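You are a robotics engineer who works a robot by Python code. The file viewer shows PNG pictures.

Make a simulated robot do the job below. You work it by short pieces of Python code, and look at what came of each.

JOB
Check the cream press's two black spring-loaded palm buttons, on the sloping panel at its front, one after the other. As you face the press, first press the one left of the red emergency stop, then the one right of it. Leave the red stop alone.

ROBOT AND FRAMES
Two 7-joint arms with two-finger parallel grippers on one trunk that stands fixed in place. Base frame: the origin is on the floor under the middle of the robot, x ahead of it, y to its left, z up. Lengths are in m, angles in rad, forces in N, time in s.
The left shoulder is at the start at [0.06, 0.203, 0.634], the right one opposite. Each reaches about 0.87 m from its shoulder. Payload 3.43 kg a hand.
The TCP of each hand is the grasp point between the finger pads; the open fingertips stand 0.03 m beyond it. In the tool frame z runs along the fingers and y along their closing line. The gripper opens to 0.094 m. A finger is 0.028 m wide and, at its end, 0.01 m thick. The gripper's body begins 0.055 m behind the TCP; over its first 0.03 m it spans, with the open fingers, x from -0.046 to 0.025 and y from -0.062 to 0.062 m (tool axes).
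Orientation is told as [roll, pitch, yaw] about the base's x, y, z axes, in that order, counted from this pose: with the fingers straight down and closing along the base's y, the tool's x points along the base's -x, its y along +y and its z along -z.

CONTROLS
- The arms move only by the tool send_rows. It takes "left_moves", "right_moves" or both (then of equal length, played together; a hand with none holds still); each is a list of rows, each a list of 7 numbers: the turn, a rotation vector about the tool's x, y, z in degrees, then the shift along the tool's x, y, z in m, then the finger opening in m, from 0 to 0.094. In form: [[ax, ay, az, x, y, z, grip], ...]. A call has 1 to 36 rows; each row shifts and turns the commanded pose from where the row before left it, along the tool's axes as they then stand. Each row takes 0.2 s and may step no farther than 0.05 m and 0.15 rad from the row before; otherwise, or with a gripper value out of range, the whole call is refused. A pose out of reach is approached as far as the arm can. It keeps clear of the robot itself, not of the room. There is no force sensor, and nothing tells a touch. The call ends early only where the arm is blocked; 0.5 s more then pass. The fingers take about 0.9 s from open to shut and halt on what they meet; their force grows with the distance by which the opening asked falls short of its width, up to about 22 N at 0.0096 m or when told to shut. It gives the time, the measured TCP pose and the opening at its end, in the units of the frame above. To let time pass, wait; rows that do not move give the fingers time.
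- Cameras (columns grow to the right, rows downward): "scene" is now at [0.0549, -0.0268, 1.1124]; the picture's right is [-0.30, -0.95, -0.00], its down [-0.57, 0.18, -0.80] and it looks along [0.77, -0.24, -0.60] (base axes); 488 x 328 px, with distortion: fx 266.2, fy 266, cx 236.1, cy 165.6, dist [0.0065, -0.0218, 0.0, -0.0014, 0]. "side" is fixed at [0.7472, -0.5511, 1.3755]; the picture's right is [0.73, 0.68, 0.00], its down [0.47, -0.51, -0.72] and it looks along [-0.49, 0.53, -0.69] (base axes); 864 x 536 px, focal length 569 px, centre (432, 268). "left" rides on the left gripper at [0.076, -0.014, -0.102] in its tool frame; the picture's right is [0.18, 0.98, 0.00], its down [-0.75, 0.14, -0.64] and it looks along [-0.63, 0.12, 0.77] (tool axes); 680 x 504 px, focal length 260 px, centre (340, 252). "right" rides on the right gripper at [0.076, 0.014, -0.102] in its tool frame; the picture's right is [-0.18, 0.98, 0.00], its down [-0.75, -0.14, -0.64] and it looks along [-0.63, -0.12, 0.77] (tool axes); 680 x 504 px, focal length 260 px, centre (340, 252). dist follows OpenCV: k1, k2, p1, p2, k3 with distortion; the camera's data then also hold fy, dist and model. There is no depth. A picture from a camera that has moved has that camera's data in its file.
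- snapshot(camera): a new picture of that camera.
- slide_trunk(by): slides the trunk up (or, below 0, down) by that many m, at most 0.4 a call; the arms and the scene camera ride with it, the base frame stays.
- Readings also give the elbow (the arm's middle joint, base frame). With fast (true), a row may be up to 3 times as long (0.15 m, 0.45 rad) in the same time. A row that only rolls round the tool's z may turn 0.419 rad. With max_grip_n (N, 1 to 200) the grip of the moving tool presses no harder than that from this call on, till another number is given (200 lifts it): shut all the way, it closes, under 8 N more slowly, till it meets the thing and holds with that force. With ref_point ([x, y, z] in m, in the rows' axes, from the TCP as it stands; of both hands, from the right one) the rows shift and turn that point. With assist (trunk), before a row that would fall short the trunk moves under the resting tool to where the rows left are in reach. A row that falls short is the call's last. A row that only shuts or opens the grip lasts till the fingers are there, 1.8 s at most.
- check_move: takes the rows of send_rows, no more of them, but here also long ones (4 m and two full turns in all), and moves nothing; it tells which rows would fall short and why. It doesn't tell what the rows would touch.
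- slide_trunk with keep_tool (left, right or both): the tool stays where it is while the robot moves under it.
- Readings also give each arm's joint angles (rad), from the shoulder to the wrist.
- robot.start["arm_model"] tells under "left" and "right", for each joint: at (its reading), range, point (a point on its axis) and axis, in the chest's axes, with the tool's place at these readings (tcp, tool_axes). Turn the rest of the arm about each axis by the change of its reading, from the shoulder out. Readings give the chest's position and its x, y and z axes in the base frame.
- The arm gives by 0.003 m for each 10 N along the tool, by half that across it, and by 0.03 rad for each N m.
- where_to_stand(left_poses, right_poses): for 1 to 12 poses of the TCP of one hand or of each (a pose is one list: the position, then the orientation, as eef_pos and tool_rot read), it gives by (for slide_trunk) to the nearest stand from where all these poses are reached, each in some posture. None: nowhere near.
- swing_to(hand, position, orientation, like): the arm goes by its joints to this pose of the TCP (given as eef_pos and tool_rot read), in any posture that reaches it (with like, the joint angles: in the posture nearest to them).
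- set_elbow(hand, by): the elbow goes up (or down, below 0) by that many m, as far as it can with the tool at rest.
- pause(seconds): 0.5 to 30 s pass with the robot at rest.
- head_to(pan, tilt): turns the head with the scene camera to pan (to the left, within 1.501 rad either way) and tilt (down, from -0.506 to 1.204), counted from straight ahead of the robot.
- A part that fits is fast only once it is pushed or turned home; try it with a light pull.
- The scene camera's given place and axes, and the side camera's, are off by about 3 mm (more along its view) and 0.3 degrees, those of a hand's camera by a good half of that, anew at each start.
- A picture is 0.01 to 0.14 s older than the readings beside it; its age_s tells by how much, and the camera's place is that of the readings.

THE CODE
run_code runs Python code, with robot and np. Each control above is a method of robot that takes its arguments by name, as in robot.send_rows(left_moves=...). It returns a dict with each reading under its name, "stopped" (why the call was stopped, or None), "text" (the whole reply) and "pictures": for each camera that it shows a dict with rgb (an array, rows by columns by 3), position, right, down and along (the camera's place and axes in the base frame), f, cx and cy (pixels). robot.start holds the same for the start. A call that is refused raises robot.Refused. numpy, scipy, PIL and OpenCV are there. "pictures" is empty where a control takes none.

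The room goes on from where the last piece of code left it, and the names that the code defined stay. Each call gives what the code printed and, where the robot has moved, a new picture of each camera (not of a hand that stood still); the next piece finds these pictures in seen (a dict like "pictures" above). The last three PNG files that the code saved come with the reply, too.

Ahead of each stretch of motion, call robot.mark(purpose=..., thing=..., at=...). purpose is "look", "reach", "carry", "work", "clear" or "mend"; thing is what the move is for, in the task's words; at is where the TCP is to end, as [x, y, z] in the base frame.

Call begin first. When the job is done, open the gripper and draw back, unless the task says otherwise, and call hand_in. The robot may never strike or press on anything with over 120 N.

Request:
begin()

```text
The code runs in /workdir/runs/start0.
clock: 0.0
left_eef_pos: [0.3096, 0.0424, 0.9115]
left_tool_rot: [0.0, 0.0, 0.0]
left_opening: 0.0938
left_joint angles: [-0.873, 0.157, 0.037, 1.316, -0.234, 1.939, 0.855]
left_elbow: [0.1184, 0.2504, 0.9686]
right_eef_pos: [0.3599, -0.274, 0.9107]
right_tool_rot: [-0.002, 0.002, 0.0]
right_opening: 0.094
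right_joint angles: [-0.44, -0.035, -0.108, 1.283, -0.367, 1.984, 0.199]
right_elbow: [0.0848, -0.3166, 0.958]
trunk travel left (down, up): [-0.189, 0.061]
chest position: [0.0008, 0.0001, 0.6334]
chest axes: [[1.0, 0.0, -0.0014], [0.0, 1.0, 0.0006], [0.0014, -0.0006, 1.0]]
head pan, tilt: [-0.305, 0.635]
at 0 s; pictures: scene, right, left, side
```

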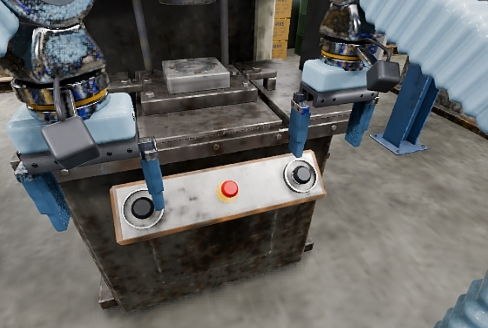

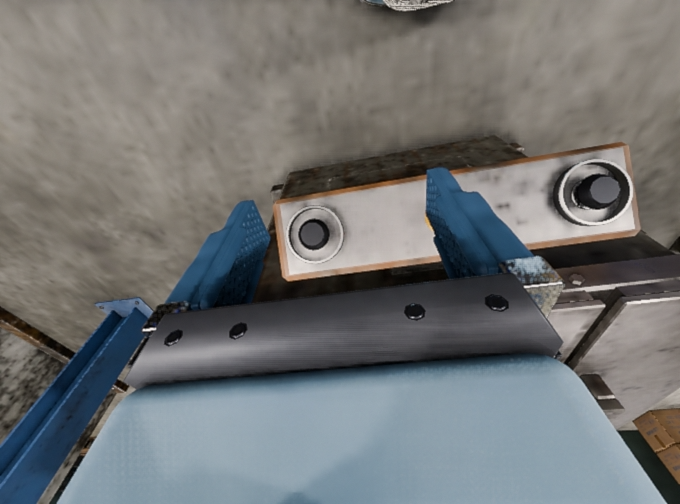

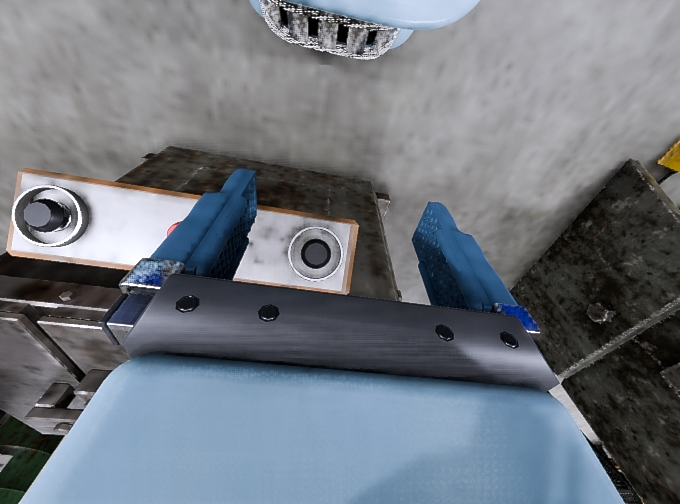

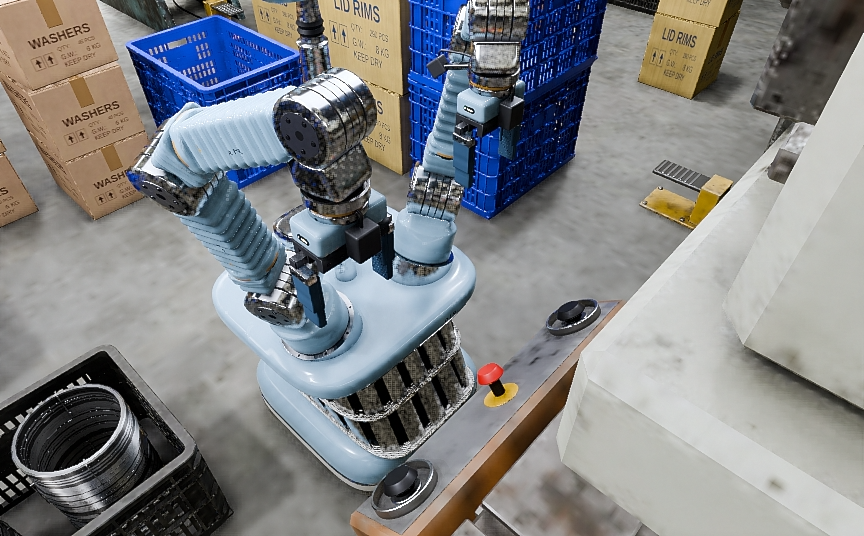

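```python
from PIL import Image
import os
print(os.getcwd())
P=robot.start['pictures']
for k,v in P.items():
    print(k,{a:(np.round(b,4).tolist() if a!='rgb' and not isinstance(b,str) else (b if isinstance(b,str) else b.shape)) for a,b in v.items()})
    Image.fromarray(v['rgb']).save(f'{k}0.png')
print({k:v for k,v in robot.start.items() if k not in('pictures','text')})
def crop(pic,box,s,name):
    im=Image.fromarray(pic['rgb']).crop(box)
    im=im.resize((im.width*s,im.height*s),Image.BICUBIC); im.save(name)
crop(P['scene'],(100,140,340,260),5,'c1.png')
crop(P['side'],(340,270,640,536),4,'c2.png')
crop(P['right'],(260,130,660,300),3,'c3.png')
```

```text
/workdir/runs/start0
scene {'position': [0.0549, -0.0268, 1.1124], 'right': [-0.3, -0.9539, -0.0001], 'down': [-0.5678, 0.1787, -0.8035], 'along': [0.7665, -0.241, -0.5953], 'f': 266.2, 'cx': 236.1, 'cy': 165.6, 'fy': 266.0, 'dist': [0.0065, -0.0218, 0.0, -0.0014, 0.0], 'model': 'radial', 'age_s': 0.084, 'rgb': (328, 488, 3)}
right {'position': [0.2819, -0.2578, 1.0138], 'right': [0.1861, 0.9825, 0.001], 'down': [0.7546, -0.1436, 0.6403], 'along': [0.6293, -0.1183, -0.7681], 'f': 260.0, 'cx': 340.0, 'cy': 252.0, 'age_s': 0.072, 'rgb': (504, 680, 3)}
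left {'position': [0.2338, 0.0293, 1.0131], 'right': [-0.1853, 0.9827, 0.0], 'down': [0.7538, 0.1422, 0.6416], 'along': [0.6304, 0.1189, -0.7671], 'f': 260.0, 'cx': 340.0, 'cy': 252.0, 'age_s': 0.079, 'rgb': (504, 680, 3)}
side {'position': [0.7472, -0.5511, 1.3755], 'right': [0.7341, 0.6791, 0.0], 'down': [0.4689, -0.5068, -0.7234], 'along': [-0.4913, 0.531, -0.6904], 'f': 568.6, 'cx': 432.0, 'cy': 268.0, 'age_s': 0.072, 'rgb': (536, 864, 3)}
{'stopped': None, 'clock': 0.0, 'left_eef_pos': [0.3096, 0.0424, 0.9115], 'left_tool_rot': [0.0, 0.0, 0.0], 'left_opening': 0.0938, 'left_joint angles': [-0.873, 0.157, 0.037, 1.316, -0.234, 1.939, 0.855], 'left_elbow': [0.1184, 0.2504, 0.9686], 'right_eef_pos': [0.3599, -0.274, 0.9107], 'right_tool_rot': [-0.002, 0.002, 0.0], 'right_opening': 0.094, 'right_joint angles': [-0.44, -0.035, -0.108, 1.283, -0.367, 1.984, 0.199], 'right_elbow': [0.0848, -0.3166, 0.958], 'trunk travel left (down, up)': [-0.189, 0.061], 'chest position': [0.0008, 0.0001, 0.6334], 'chest axes': [[1.0, 0.0, -0.0014], [0.0, 1.0, 0.0006], [0.0014, -0.0006, 1.0]], 'head pan, tilt': [-0.305, 0.635], 'arm_model': {'left': {'at': [-0.87319, 0.15673, 0.03718, 1.31668, -0.23387, 1.93958, 0.85591], 'range': [[-2.25147, 2.25147], [-1.46608, 2.05949], [-2.56563, 2.56563], [0.03491, 2.56563], [-2.86234, 2.86234], [-2.00713, 2.00713], [-3.00197, 3.00197]], 'point': [[0.0593, 0.1476, -0.151], [0.0591, 0.2032, 0.001], [0.0693, 0.2266, 0.1008], [0.1151, 0.2524, 0.338], [0.175, 0.1962, 0.4079], [0.3066, 0.0446, 0.4859], [0.3067, 0.0445, 0.4159]], 'axis': [[-0.0014, 0.3435, 0.9392], [0.7667, 0.6034, -0.2195], [-0.0988, -0.227, -0.9689], [0.7897, 0.5745, -0.2151], [-0.6109, 0.7041, -0.3621], [0.7551, 0.6556, 0.0009], [-0.0019, 0.0007, 1.0]], 'slides': [False, False, False, False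, False, False, False], 'tcp': [0.3069, 0.0444, 0.2809], 'tool_axes': [[-1.0, 0.0, -0.0019], [0.0, 1.0, -0.0007], [0.0019, -0.0007, -1.0]]}, 'right': {'at': [-0.43912, -0.03438, -0.10821, 1.28352, -0.36617, 1.98426, 0.19862], 'range': [[-2.25147, 2.25147], [-1.46608, 2.05949], [-2.56563, 2.56563], [0.03491, 2.56563], [-2.86234, 2.86234], [-2.00713, 2.00713], [-3.00197, 3.00197]], 'point': [[0.0593, -0.147, -0.1508], [0.0591, -0.2024, 0.0013], [0.0557, -0.2391, 0.0974], [0.0825, -0.3139, 0.3271], [0.1625, -0.3111, 0.3992], [0.3558, -0.2722, 0.4861], [0.3559, -0.2722, 0.4161]], 'axis': [[0.0014, 0.3424, -0.9396], [-0.4255, 0.8505, 0.3093], [-0.0324, -0.3558, 0.934], [-0.3254, 0.8873, 0.3268], [0.8971, 0.1805, 0.4033], [-0.1969, 0.9804, -0.0009], [0.0019, -0.0005, -1.0]], 'slides': [False, False, False, False, False, False, False], 'tcp': [0.3561, -0.2723, 0.2811], 'tool_axes': [[-1.0, 0.0004, -0.0019], [0.0004, 1.0, -0.0005], [0.0019, -0.0005, -1.0]]}}}
at 0 s; pictures: c1.png, c2.png, c3.png
```

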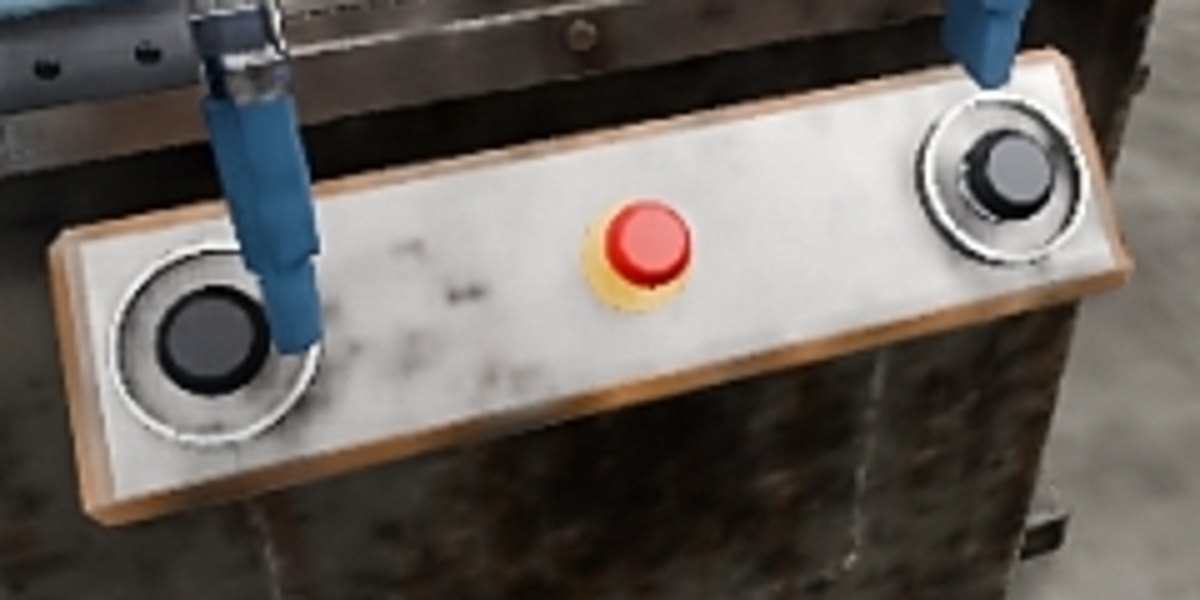

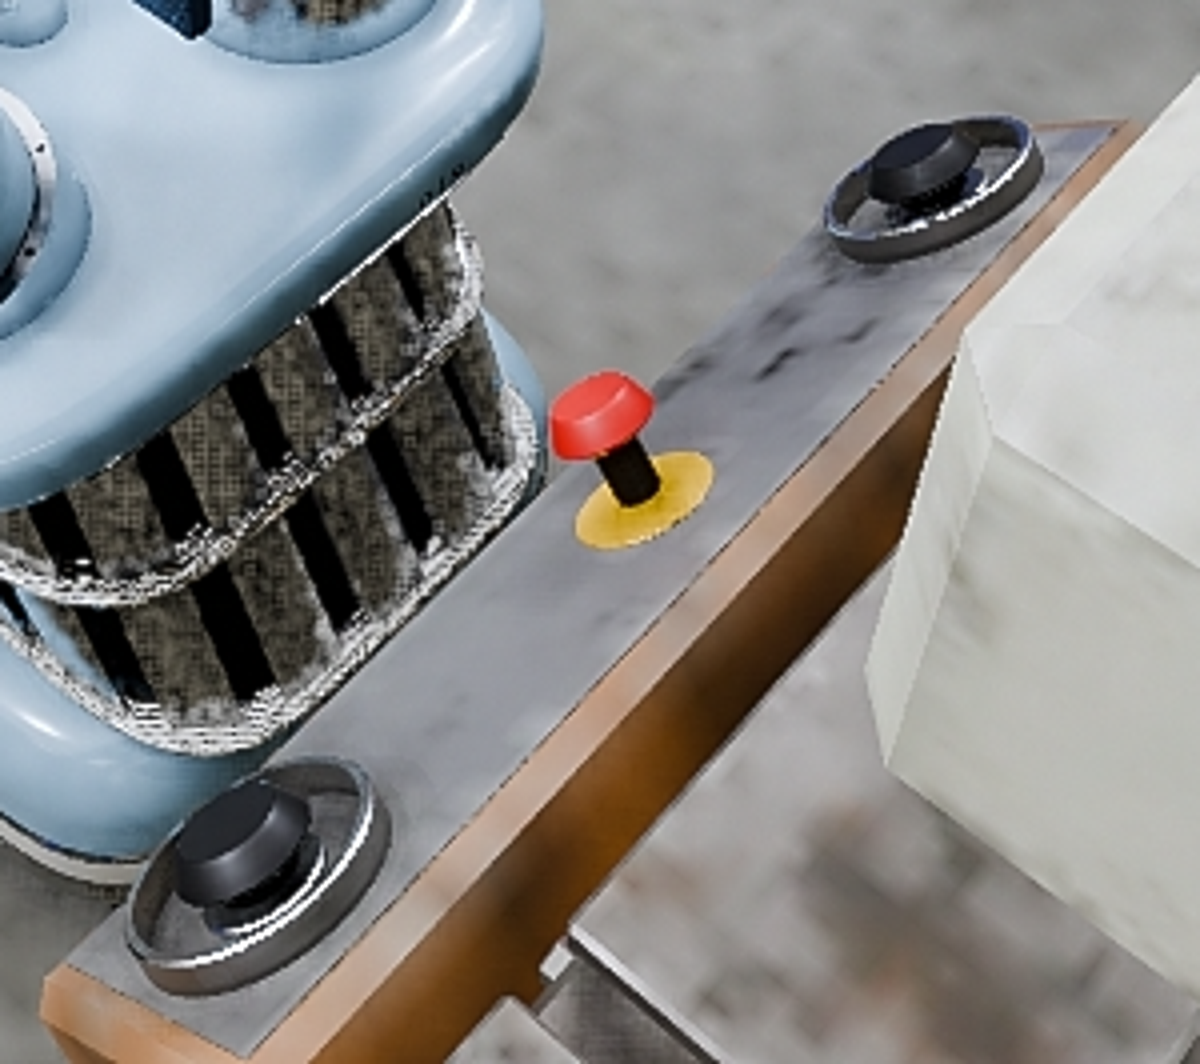

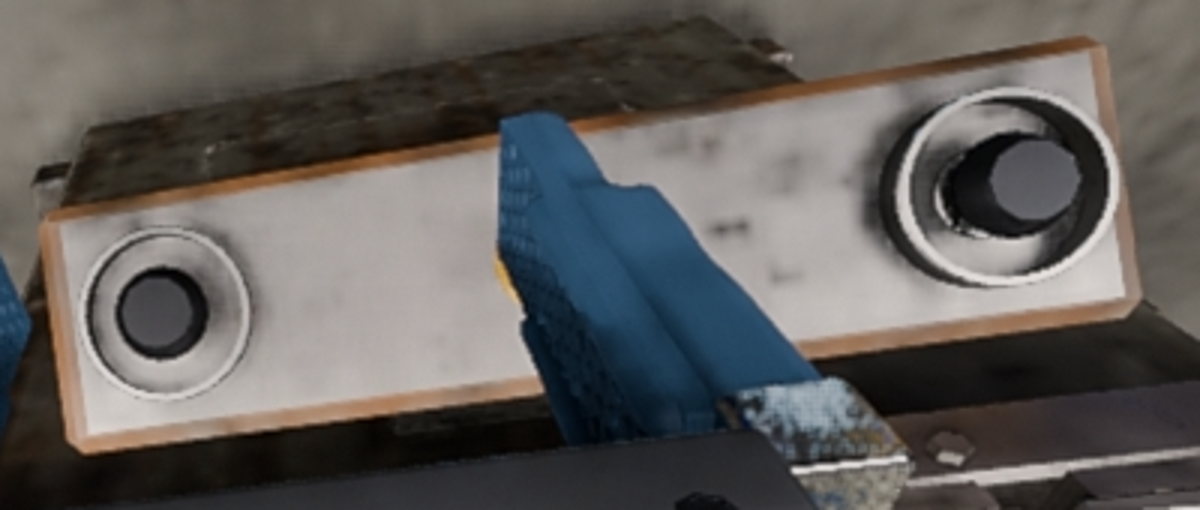

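```python
def sheet(items,name,s=8,r=35):
    ims=[]
    for pic,(u,v) in items:
        im=Image.fromarray(pic['rgb']).crop((u-r,v-r,u+r,v+r)).resize((2*r*s,2*r*s),Image.BICUBIC); ims.append(im)
    W=Image.new('RGB',(2*r*s*2,2*r*s*((len(ims)+1)//2)))
    for i,im in enumerate(ims): W.paste(im,((i%2)*2*r*s,(i//2)*2*r*s))
    W.save(name)
sheet([(P['scene'],(142,208)),(P['side'],(572,315)),(P['left'],(315,253)),(P['right'],(600,192))],'L.png')
sheet([(P['scene'],(301,175)),(P['side'],(402,485)),(P['left'],(48,215)),(P['right'],(315,234))],'R.png')
crop(P['left'],(0,140,400,310),3,'c3.png')
```

```text
at 0 s; pictures: L.png, R.png, c3.png
```

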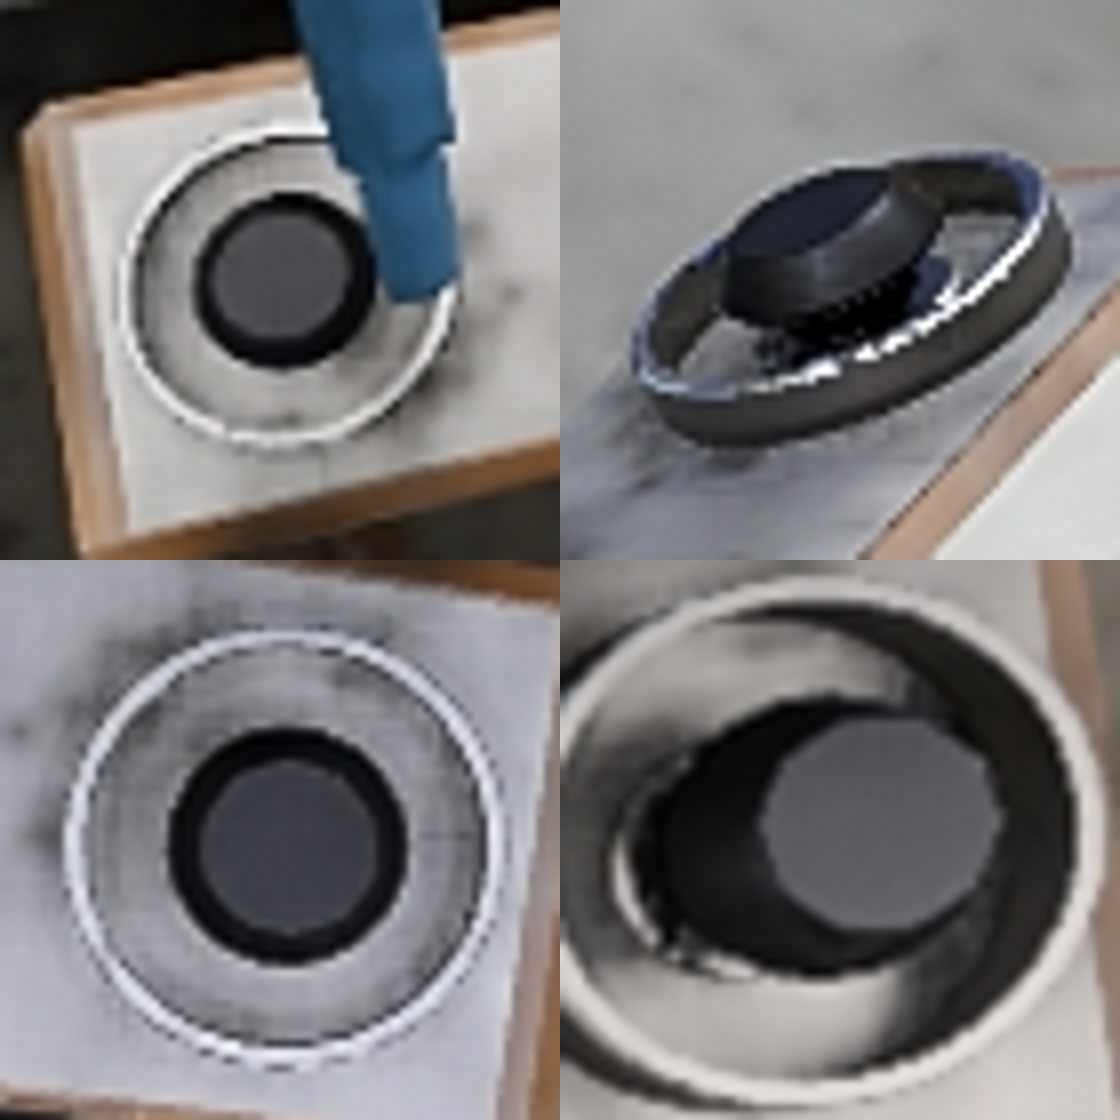

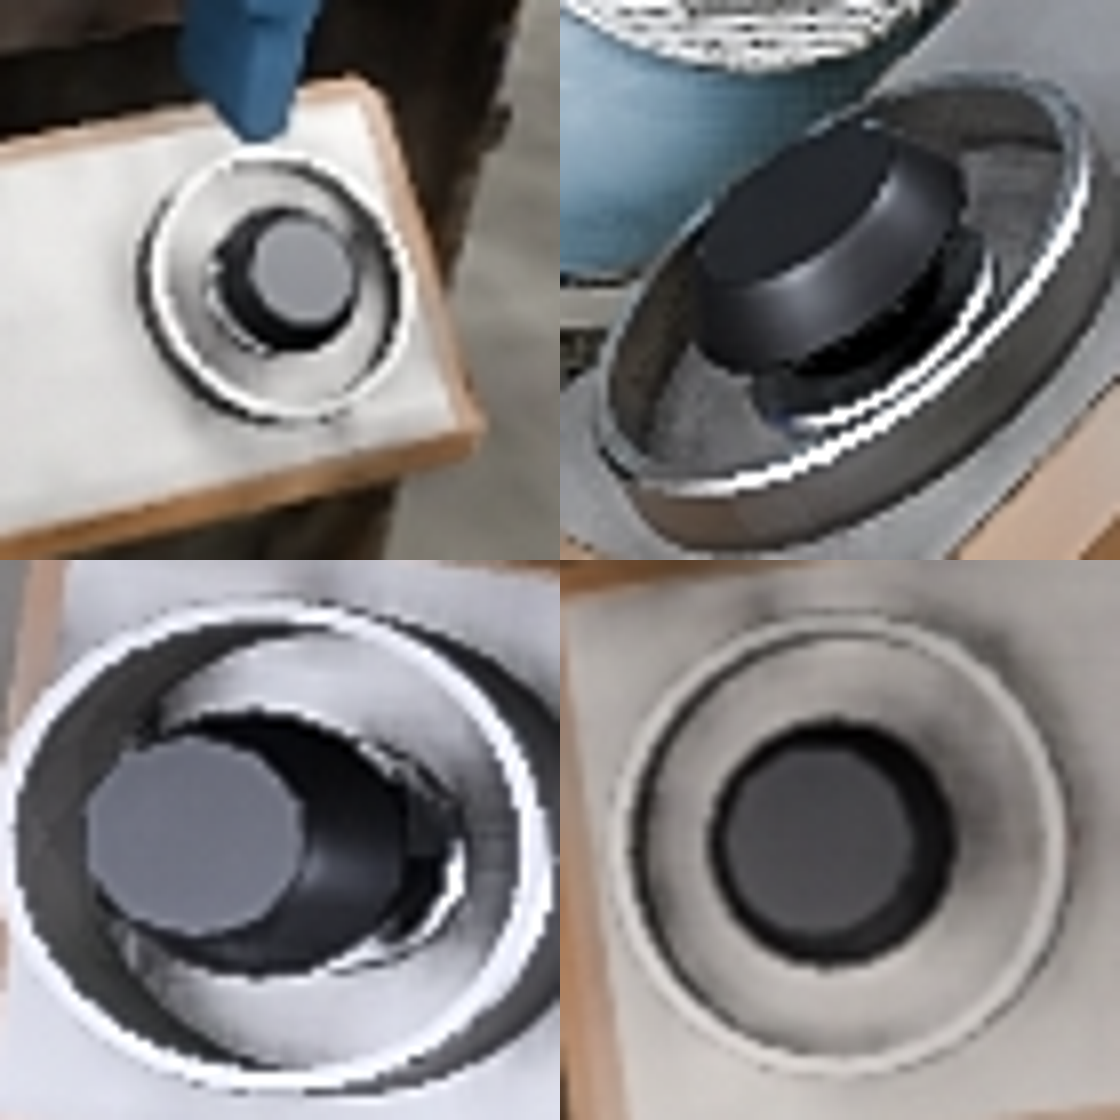

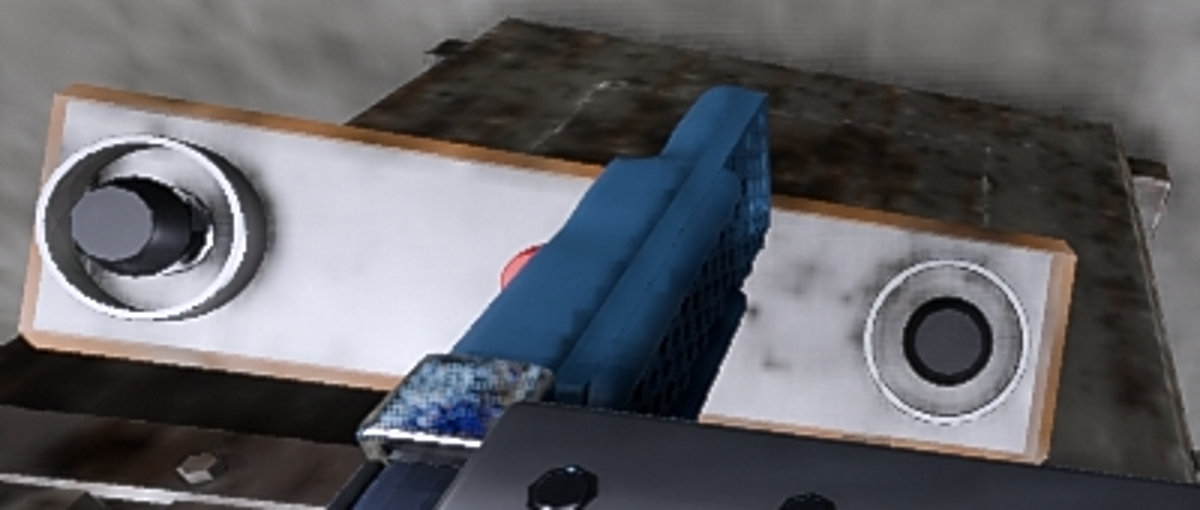

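```python
import cv2
def ray(pic,uv):
    u,v=uv
    f=pic['f'];fy=pic.get('fy',f)
    if 'dist' in pic and pic['dist'] is not None:
        K=np.array([[f,0,pic['cx']],[0,fy,pic['cy']],[0,0,1]])
        x,y=cv2.undistortPoints(np.array([[[u,v]]],float),K,np.array(pic['dist'],float))[0,0]
    else: x,y=(u-pic['cx'])/f,(v-pic['cy'])/fy
    d=np.array(pic['along'])+x*np.array(pic['right'])+y*np.array(pic['down'])
    return np.array(pic['position']),d/np.linalg.norm(d)
def proj(pic,p):
    q=np.array(p)-np.array(pic['position'])
    c=np.array([q@pic['right'],q@pic['down'],q@pic['along']])
    f=pic['f'];fy=pic.get('fy',f)
    K=np.array([[f,0,pic['cx']],[0,fy,pic['cy']],[0,0,1]])
    d=np.array(pic.get('dist',[0]*5),float)
    return cv2.projectPoints(c.reshape(1,3),np.zeros(3),np.zeros(3),K,d)[0][0,0]
def tri(obs,verbose=True):
    A=np.zeros((3,3));b=np.zeros(3)
    for pic,uv in obs:
        o,d=ray(pic,uv);M=np.eye(3)-np.outer(d,d);A+=M;b+=M@o
    p=np.linalg.solve(A,b)
    if verbose: print(np.round(p,4),[np.round(proj(pic,p)-uv,1).tolist() for pic,uv in obs])
    return p
def sp(c,xy,i,s=8,r=35): # sheet px-> image px (edge convention)
    return np.array([c[0]-r+(xy[0]-(i%2)*560)/s, c[1]-r+(xy[1]-(i//2)*560)/s])
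cL=[(142,208),(572,315),(315,253),(600,192)]; cR=[(301,175),(402,485),(48,215),(315,234)]
cams=[P['scene'],P['side'],P['left'],P['right']]
for off in (0,0.5):
    BL=tri([(cams[i],sp(cL[i],xy,i)-off) for i,xy in enumerate([(281,274),(808,217),(288,847),(882,823)])])
    BR=tri([(cams[i],sp(cR[i],xy,i)-off) for i,xy in enumerate([(303,271),(795,206),(195,835),(820,840)])])
    RL=tri([(cams[i],sp(cL[i],xy,i)-off) for i,xy in enumerate([(287,285),(842,274),(286,847),(822,838)])])
    RR=tri([(cams[i],sp(cR[i],xy,i)-off) for i,xy in enumerate([(282,285),(843,283),(272,847),(843,845)])])
    # plate corners
    sc=lambda x,y:np.array([100+x/5,140+y/5])-off
    si=lambda x,y:np.array([340+x/4,270+y/4])-off
    ri=lambda x,y:np.array([260+x/3,130+y/3])-off
    le=lambda x,y:np.array([x/3,140+y/3])-off
    c_LU=tri([(cams[0],sc(80,241)),(cams[1],si(1121,122)),(cams[2],le(1027,453)),(cams[3],ri(1126,297))])
    c_LD=tri([(cams[0],sc(116,499)),(cams[2],le(1051,252)),(cams[3],ri(1090,52))])
    c_RU=tri([(cams[0],sc(1055,63)),(cams[1],si(246,1057)),(cams[2],le(34,329)),(cams[3],ri(87,436))])
    c_RD=tri([(cams[0],sc(1116,267)),(cams[1],si(65,964)),(cams[2],le(68,97)),(cams[3],ri(60,223))])
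    E=tri([(cams[0],sc(651,240)),(cams[1],si(595,397))])
    C=np.array([c_LU,c_LD,c_RU,c_RD]);u,s,vt=np.linalg.svd(C-C.mean(0));n=vt[2]*np.sign(vt[2][2])
    print('n',n,s,np.degrees(np.arccos(n[2])),'heights',[(p-C.mean(0))@n for p in (BL,BR,RL,RR,E)], 'dir',(BL-BR)/np.linalg.norm(BL-BR),np.linalg.norm(BL-BR))
```

```text
[0.4918 0.0416 0.7112] [[-0.0, -0.3], [0.0, -0.9], [0.6, -0.2], [-2.2, 0.2]]
[ 0.4921 -0.3384  0.7093] [[0.2, -0.1], [0.8, -0.5], [0.5, -1.2], [-0.4, 0.8]]
[0.5004 0.0425 0.7005] [[-0.2, -0.8], [-0.4, -1.0], [1.1, -0.5], [-3.3, 0.4]]
[ 0.5015 -0.3383  0.6978] [[0.2, -0.5], [0.6, -0.9], [1.9, -1.2], [-1.0, 0.7]]
[0.5506 0.0925 0.7273] [[-0.6, 0.0], [-0.3, -0.0], [-0.3, 0.3], [-0.8, -0.2]]
[0.4633 0.0905 0.6592] [[0.1, -0.6], [0.5, 0.1], [-0.5, -0.9]]
[ 0.5509 -0.3887  0.7252] [[-0.0, -0.4], [0.0, 0.3], [-0.3, -1.3], [0.6, 0.3]]
[ 0.466  -0.3886  0.6532] [[0.2, 0.1], [0.2, -0.5], [0.9, -0.7], [-0.3, 1.1]]
[ 0.4808 -0.1467  0.7234] [[-0.2, -0.1], [-0.3, 0.1]]
n [-0.63092941 -0.00848701  0.77579382] [0.48020544 0.11097816 0.00227832] 39.122941254579935 heights [np.float64(0.023902422711116634), np.float64(0.025483604033002295), np.float64(0.01018564104792055), np.float64(0.0106706825345447), np.float64(0.0419822265782705)] dir [-7.44065605e-04  9.99987366e-01  4.97140245e-03] 0.3800307131099524
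[0.4911 0.0413 0.7119] [[0.6, 0.2], [0.1, -0.8], [0.8, 0.2], [-1.4, 0.5]]
[ 0.4916 -0.3382  0.7099] [[0.8, 0.4], [1.0, -0.6], [0.6, -0.7], [0.1, 1.3]]
[0.4996 0.0421 0.7012] [[0.4, -0.3], [-0.4, -0.9], [1.4, -0.1], [-2.4, 0.7]]
[ 0.501  -0.3381  0.6984] [[0.8, -0.0], [0.9, -1.0], [1.9, -0.8], [-0.5, 1.1]]
[0.5499 0.0921 0.7279] [[0.1, 0.5], [-0.3, 0.1], [0.1, 0.7], [0.0, 0.2]]
[0.4629 0.0901 0.6596] [[0.8, -0.1], [0.8, 0.6], [0.1, -0.5]]
[ 0.5504 -0.3885  0.7256] [[0.5, 0.1], [0.3, 0.2], [-0.2, -0.8], [1.0, 0.8]]
[ 0.4655 -0.3884  0.6539] [[0.8, 0.5], [0.5, -0.7], [0.9, -0.3], [0.2, 1.5]]
[ 0.4806 -0.1464  0.7247] [[0.2, 0.1], [0.3, -0.2]]
n [-0.63149862 -0.00842054  0.77533128] [0.47958199 0.1108022  0.00200849] 39.1649229096432 heights [np.float64(0.02413842599704449), np.float64(0.02548957685485799), np.float64(0.0104322817548741), np.float64(0.010688224785242803), np.float64(0.04229272546541216)] dir [-0.0012425   0.99998541  0.00525608] 0.3794746665379889
at 0 s; pictures: none, as the robot has not moved
```

```python
from scipy.spatial.transform import Rotation as Rot, Slerp
R0=np.diag([-1.,1,-1])
def Rof(rpy): return Rot.from_euler('xyz',rpy).as_matrix()@R0
BL=np.array([0.4915,0.0415,0.7113]); BR=np.array([0.4919,-0.3383,0.7098])
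th=np.radians(39.3); n=np.array([-np.sin(th),0,np.cos(th)])
Rp=Rof([0,-th,0]); print(Rp[:,2])
def rows_from(p0,Ra,poses):
    rows=[];p=np.array(p0,float);R=Ra
    for q,Rq,g in poses:
        rows.append([*np.degrees(Rot.from_matrix(R.T@Rq).as_rotvec()),*(R.T@(q-p)),g]); p,R=np.array(q),Rq
    return [[float(x) for x in r] for r in rows]
def path(p0,Ra,p1,Rb,N,g,ctrl=None):
    sl=Slerp([0,1],Rot.from_matrix([Ra,Rb]));out=[]
    p0=np.array(p0);p1=np.array(p1)
    c=(p0+p1)/2 if ctrl is None else np.array(ctrl)
    for i in range(1,N+1):
        t=i/N;s=t*t*(3-2*t)
        out.append(((1-s)**2*p0+2*s*(1-s)*c+s*s*p1,sl(s).as_matrix(),g))
    return out
S=robot.start
plans={}
for h,B in (('left',BL),('right',BR)):
    p0=np.array(S[h+'_eef_pos']);Ra=Rof(S[h+'_tool_rot'])
    pre=B+n*(0.03+0.03)
    poses=path(p0,Ra,pre,Rp,9,0.0,ctrl=pre+n*0.08)
    plans[h]=rows_from(p0,Ra,poses)
    ext=rows_from(p0,Ra,poses+[(B+n*0.03,Rp,0),(B+n*0.012,Rp,0)])
    print(h,pre,np.round(plans[h],3))
    print(robot.check_move(**{h+'_moves':ext})['text'])
# bolt on table's front edge
b=tri([(P['scene'],(100+582/5,140+35/5)),(P['left'],(198/3,140+467/3))])
b=tri([(P['scene'],(100+582/5,140+35/5)),(P['right'],(260+948/3,130+450/3))])
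```

```text
[ 0.63338087  0.         -0.77384021]
left [0.45349715 0.0415     0.75773041] [[ 0.000e+00 -1.348e+00  0.000e+00 -6.000e-03 -0.000e+00  6.000e-03
   0.000e+00]
 [ 0.000e+00 -3.612e+00  0.000e+00 -1.600e-02 -0.000e+00  1.700e-02
   0.000e+00]
 [ 0.000e+00 -5.229e+00  0.000e+00 -2.100e-02 -0.000e+00  2.500e-02
   0.000e+00]
 [ 0.000e+00 -6.200e+00  0.000e+00 -2.000e-02 -0.000e+00  3.000e-02
   0.000e+00]
 [ 0.000e+00 -6.523e+00  0.000e+00 -1.600e-02 -0.000e+00  3.100e-02
   0.000e+00]
 [ 0.000e+00 -6.200e+00  0.000e+00 -1.000e-02 -0.000e+00  2.900e-02
   0.000e+00]
 [ 0.000e+00 -5.229e+00  0.000e+00 -5.000e-03 -0.000e+00  2.300e-02
   0.000e+00]
 [ 0.000e+00 -3.612e+00  0.000e+00 -2.000e-03 -0.000e+00  1.500e-02
   0.000e+00]
 [ 0.000e+00 -1.348e+00  0.000e+00 -0.000e+00 -0.000e+00  6.000e-03
   0.000e+00]]
every row is in reach
right [ 0.45389715 -0.3383      0.75623041] [[-4.000e-03 -1.352e+00  1.000e-03 -3.000e-03 -4.000e-03  6.000e-03
   0.000e+00]
 [-1.000e-02 -3.622e+00  4.000e-03 -8.000e-03 -1.100e-02  1.700e-02
   0.000e+00]
 [-1.500e-02 -5.244e+00  5.000e-03 -1.000e-02 -1.400e-02  2.400e-02
   0.000e+00]
 [-1.700e-02 -6.218e+00  6.000e-03 -1.000e-02 -1.300e-02  2.800e-02
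   0.000e+00]
 [-1.800e-02 -6.542e+00  7.000e-03 -8.000e-03 -1.100e-02  2.900e-02
   0.000e+00]
 [-1.700e-02 -6.218e+00  6.000e-03 -5.000e-03 -7.000e-03  2.700e-02
   0.000e+00]
 [-1.500e-02 -5.244e+00  5.000e-03 -3.000e-03 -3.000e-03  2.200e-02
   0.000e+00]
 [-1.000e-02 -3.622e+00  4.000e-03 -1.000e-03 -1.000e-03  1.500e-02
   0.000e+00]
 [-4.000e-03 -1.352e+00  1.000e-03 -0.000e+00 -0.000e+00  6.000e-03
   0.000e+00]]
every row is in reach
[ 0.3636 -0.0946  0.9173] [[-0.4, -3.5], [4.3, -9.0]]
[ 0.4476 -0.1111  0.8691] [[-1.6, -5.7], [-6.5, -13.1]]
at 0 s; pictures: scene, side
```

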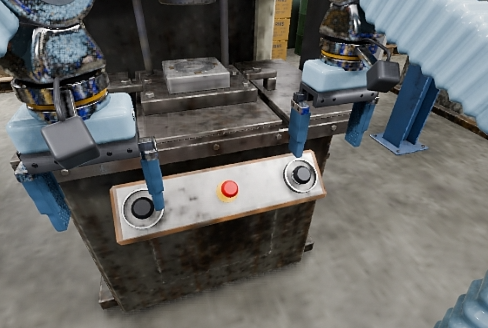

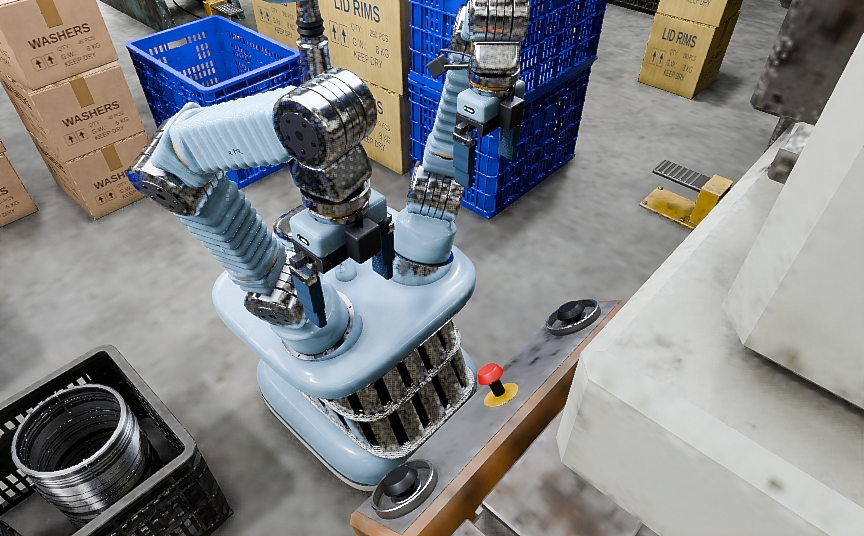

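```python
preL=BL+n*0.06
robot.mark(purpose='reach',thing='left black palm button',at=preL.tolist())
r=robot.send_rows(left_moves=plans['left'])
print(r['text'])
```

```text
clock: 3.1
left_eef_pos: [0.4523, 0.0431, 0.7579]
left_tool_rot: [-0.006, -0.683, 0.0]
left_opening: 0.0003
left_joint angles: [-0.796, 0.087, -0.04, 2.004, -0.899, 0.918, 1.15]
left_elbow: [0.1085, 0.2744, 0.9669]
right_eef_pos: [0.3597, -0.2742, 0.9108]
right_tool_rot: [0.0, 0.002, 0.0]
right_opening: 0.094
right_joint angles: [-0.438, -0.035, -0.108, 1.283, -0.365, 1.986, 0.197]
right_elbow: [0.0848, -0.3166, 0.958]
left joints allow a turn about the tool's z of: [4.189, -1.745]
trunk travel left (down, up): [-0.189, 0.061]
chest position: [0.0009, 0.0002, 0.6334]
chest axes: [[1.0, 0.0, -0.0015], [0.0, 1.0, 0.0005], [0.0015, -0.0005, 1.0]]
head pan, tilt: [-0.305, 0.635]
at 3 s; pictures: scene, left, side
```

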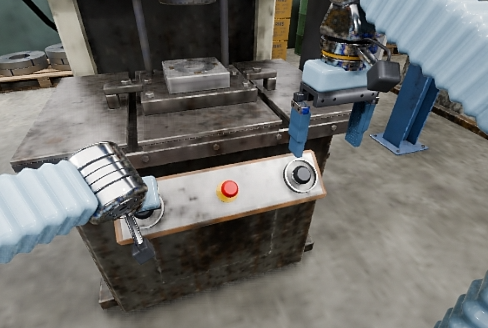

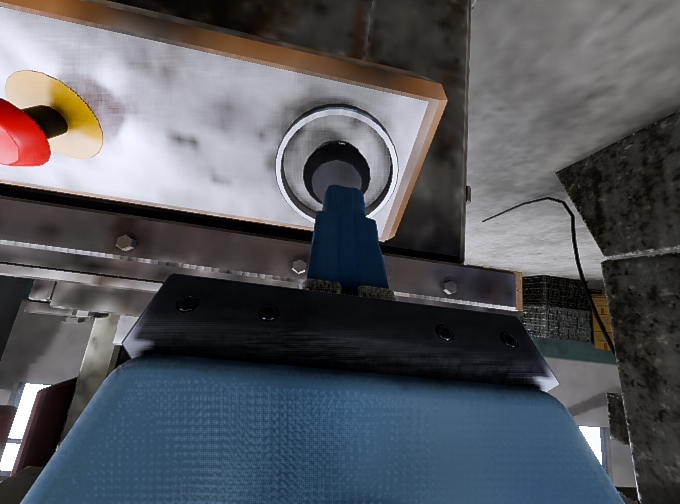

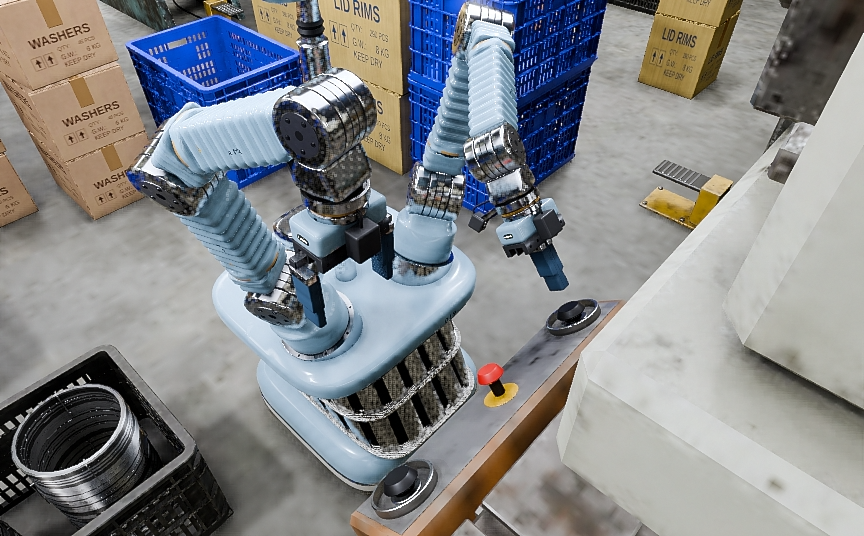

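```python
from PIL import ImageDraw
def overlay(pic,box,s,name,circles=(),pts=()):
    im=Image.fromarray(pic['rgb']).crop(box);im=im.resize((im.width*s,im.height*s),Image.BICUBIC);d=ImageDraw.Draw(im)
    ey=np.array([0,1.,0]);ex=np.cross(ey,n)
    for c,rad,col in circles:
        q=[(proj(pic,c+rad*(np.cos(a)*ex+np.sin(a)*ey))-box[:2])*s for a in np.linspace(0,2*np.pi,40)]
        d.line([tuple(x) for x in q],fill=col,width=1)
    for p,col in pts:
        q=(proj(pic,p)-box[:2])*s; d.ellipse([q[0]-3,q[1]-3,q[0]+3,q[1]+3],fill=col)
    im.save(name)
tcp=np.array(r['left_eef_pos']);Rt=Rof(r['left_tool_rot']);tip=tcp+0.03*Rt[:,2]
tc=[(tip+a*0.014*Rt[:,0]+b*0.01*Rt[:,1],'red') for a in(-1,1) for b in(-1,1)]
cs=[(BL,0.017,'lime'),(BL-n*0.0145,0.04,'yellow')]
overlay(seen['left'],(260,90,420,250),6,'o1.png',cs,tc+[(BL,'lime')])
overlay(seen['side'],(520,250,620,350),9,'o2.png',cs,tc+[(BL,'lime')])
preLside=seen['side']
```

```text
at 3 s; pictures: o1.png, o2.png
```

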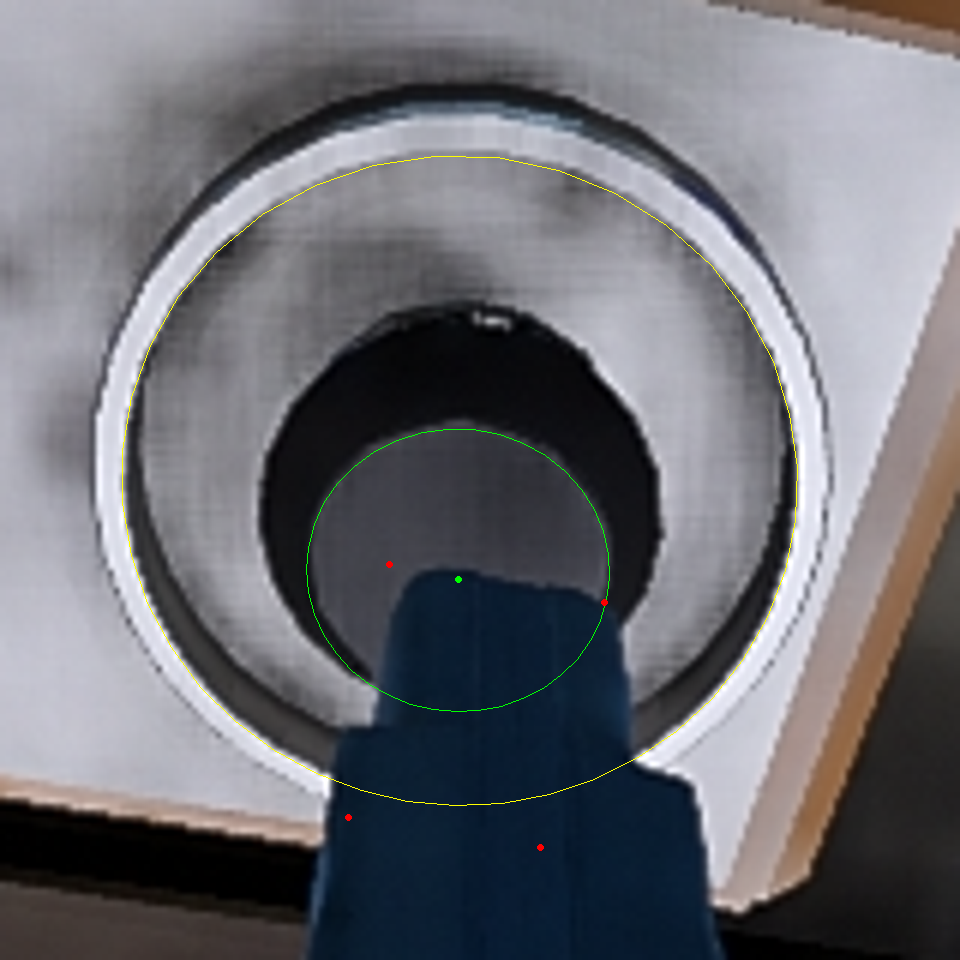

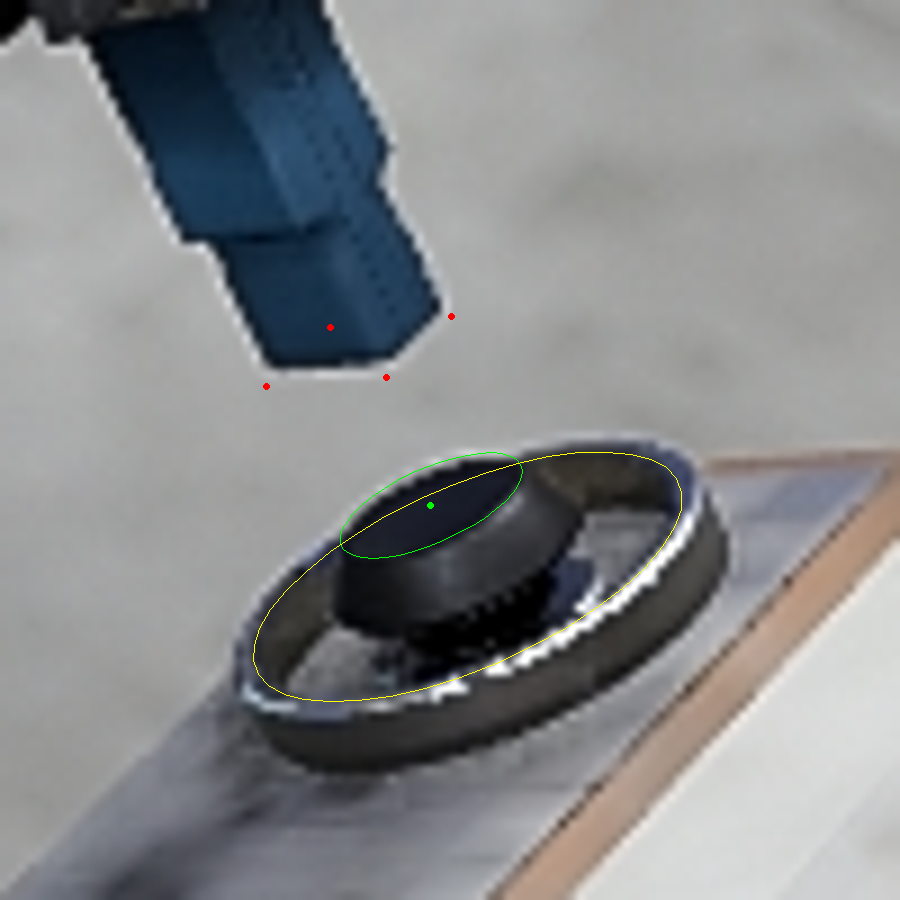

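```python
D=0.045
robot.mark(purpose='work',thing='left black palm button',at=(preL-n*D).tolist())
r=robot.send_rows(left_moves=[[0,0,0,0,y,z,0] for y,z in ((-0.0005,0.012),(-0.0005,0.014),(0,0.009),(0,0.006),(0,0.004))])
print(r['text'])
tcp=np.array(r['left_eef_pos']);print('tip height over cap',(tcp-BL)@n-0.03,'lag',(tcp-(preL-n*D))@n)
pl=robot.snapshot(camera='side')['pictures']['side']
overlay(pl,(520,250,620,350),9,'o2.png',cs,[(BL,'lime')])
```

```text
clock: 4.3
left_eef_pos: [0.4768, 0.0425, 0.7295]
left_tool_rot: [-0.006, -0.691, -0.001]
left_opening: 0.0003
left_joint angles: [-0.757, 0.157, -0.072, 2.014, -0.958, 0.815, 1.19]
left_elbow: [0.1263, 0.2599, 0.9646]
right_eef_pos: [0.3574, -0.2744, 0.9119]
right_tool_rot: [0.0, 0.0, 0.0]
right_opening: 0.094
right_joint angles: [-0.438, -0.035, -0.11, 1.285, -0.365, 1.983, 0.197]
right_elbow: [0.0825, -0.3132, 0.9621]
left joints allow a turn about the tool's z of: [4.189, -1.745]
trunk travel left (down, up): [-0.189, 0.061]
chest position: [-0.0002, -0.0001, 0.6327]
chest axes: [[1.0, 0.0001, 0.0003], [-0.0001, 1.0, 0.0004], [-0.0003, -0.0004, 1.0]]
head pan, tilt: [-0.305, 0.635]
tip height over cap -0.006605409355352608 lag 0.008394590644647391
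at 4 s; pictures: scene, left, side, o2.png
```

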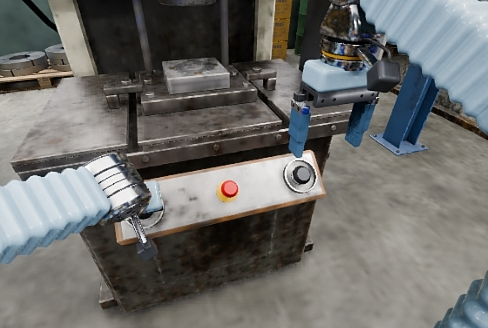

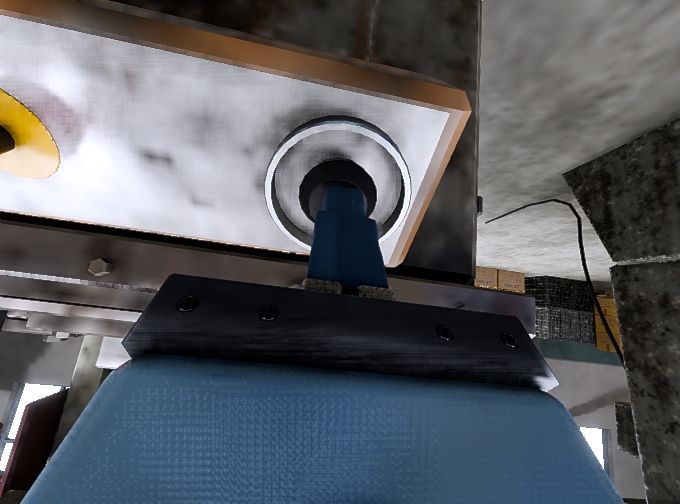

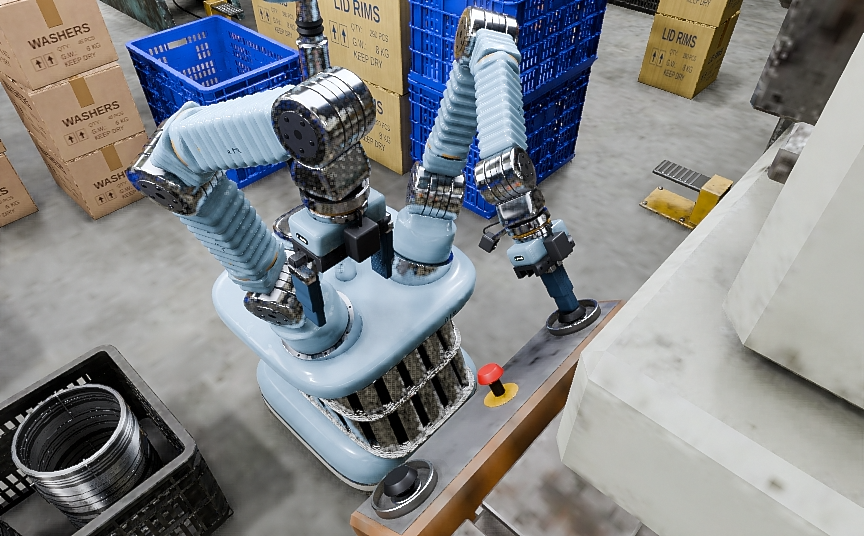

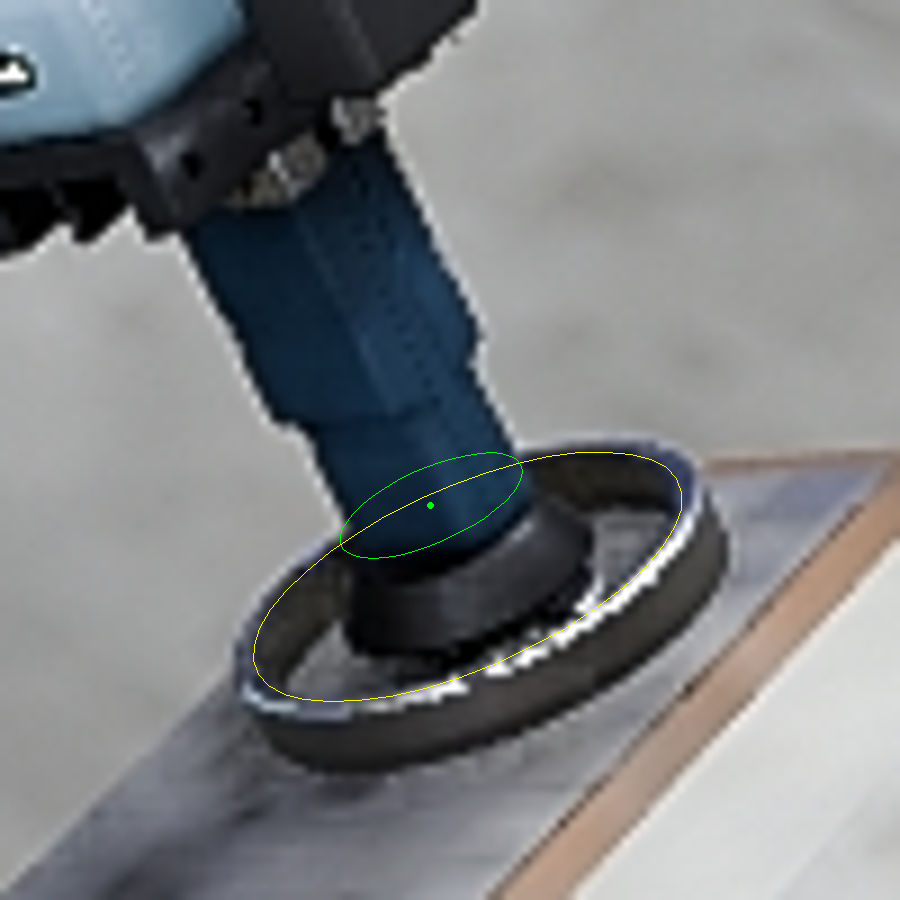

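```python
D=0.049
robot.mark(purpose='work',thing='left black palm button',at=(preL-n*D).tolist())
r=robot.send_rows(left_moves=[[0,0,0,0,0,0.004,0]])
print(r['stopped'],r['left_eef_pos'],r['left_tool_rot'])
tcp=np.array(r['left_eef_pos']);print('tip height over cap',(tcp-BL)@n-0.03,'lag',(tcp-(preL-n*D))@n)
s2=robot.snapshot(camera='side');pl2=s2['pictures']['side']
print(s2.get('left_eef_pos'))
overlay(pl2,(520,250,620,350),9,'o2.png',cs,[(BL,'lime')])
```

```text
None [0.4768, 0.0424, 0.7293] [-0.004, -0.695, 0.001]
tip height over cap -0.006760177397297978 lag 0.012239822602702056
None
at 5 s; pictures: scene, side, o2.png
```

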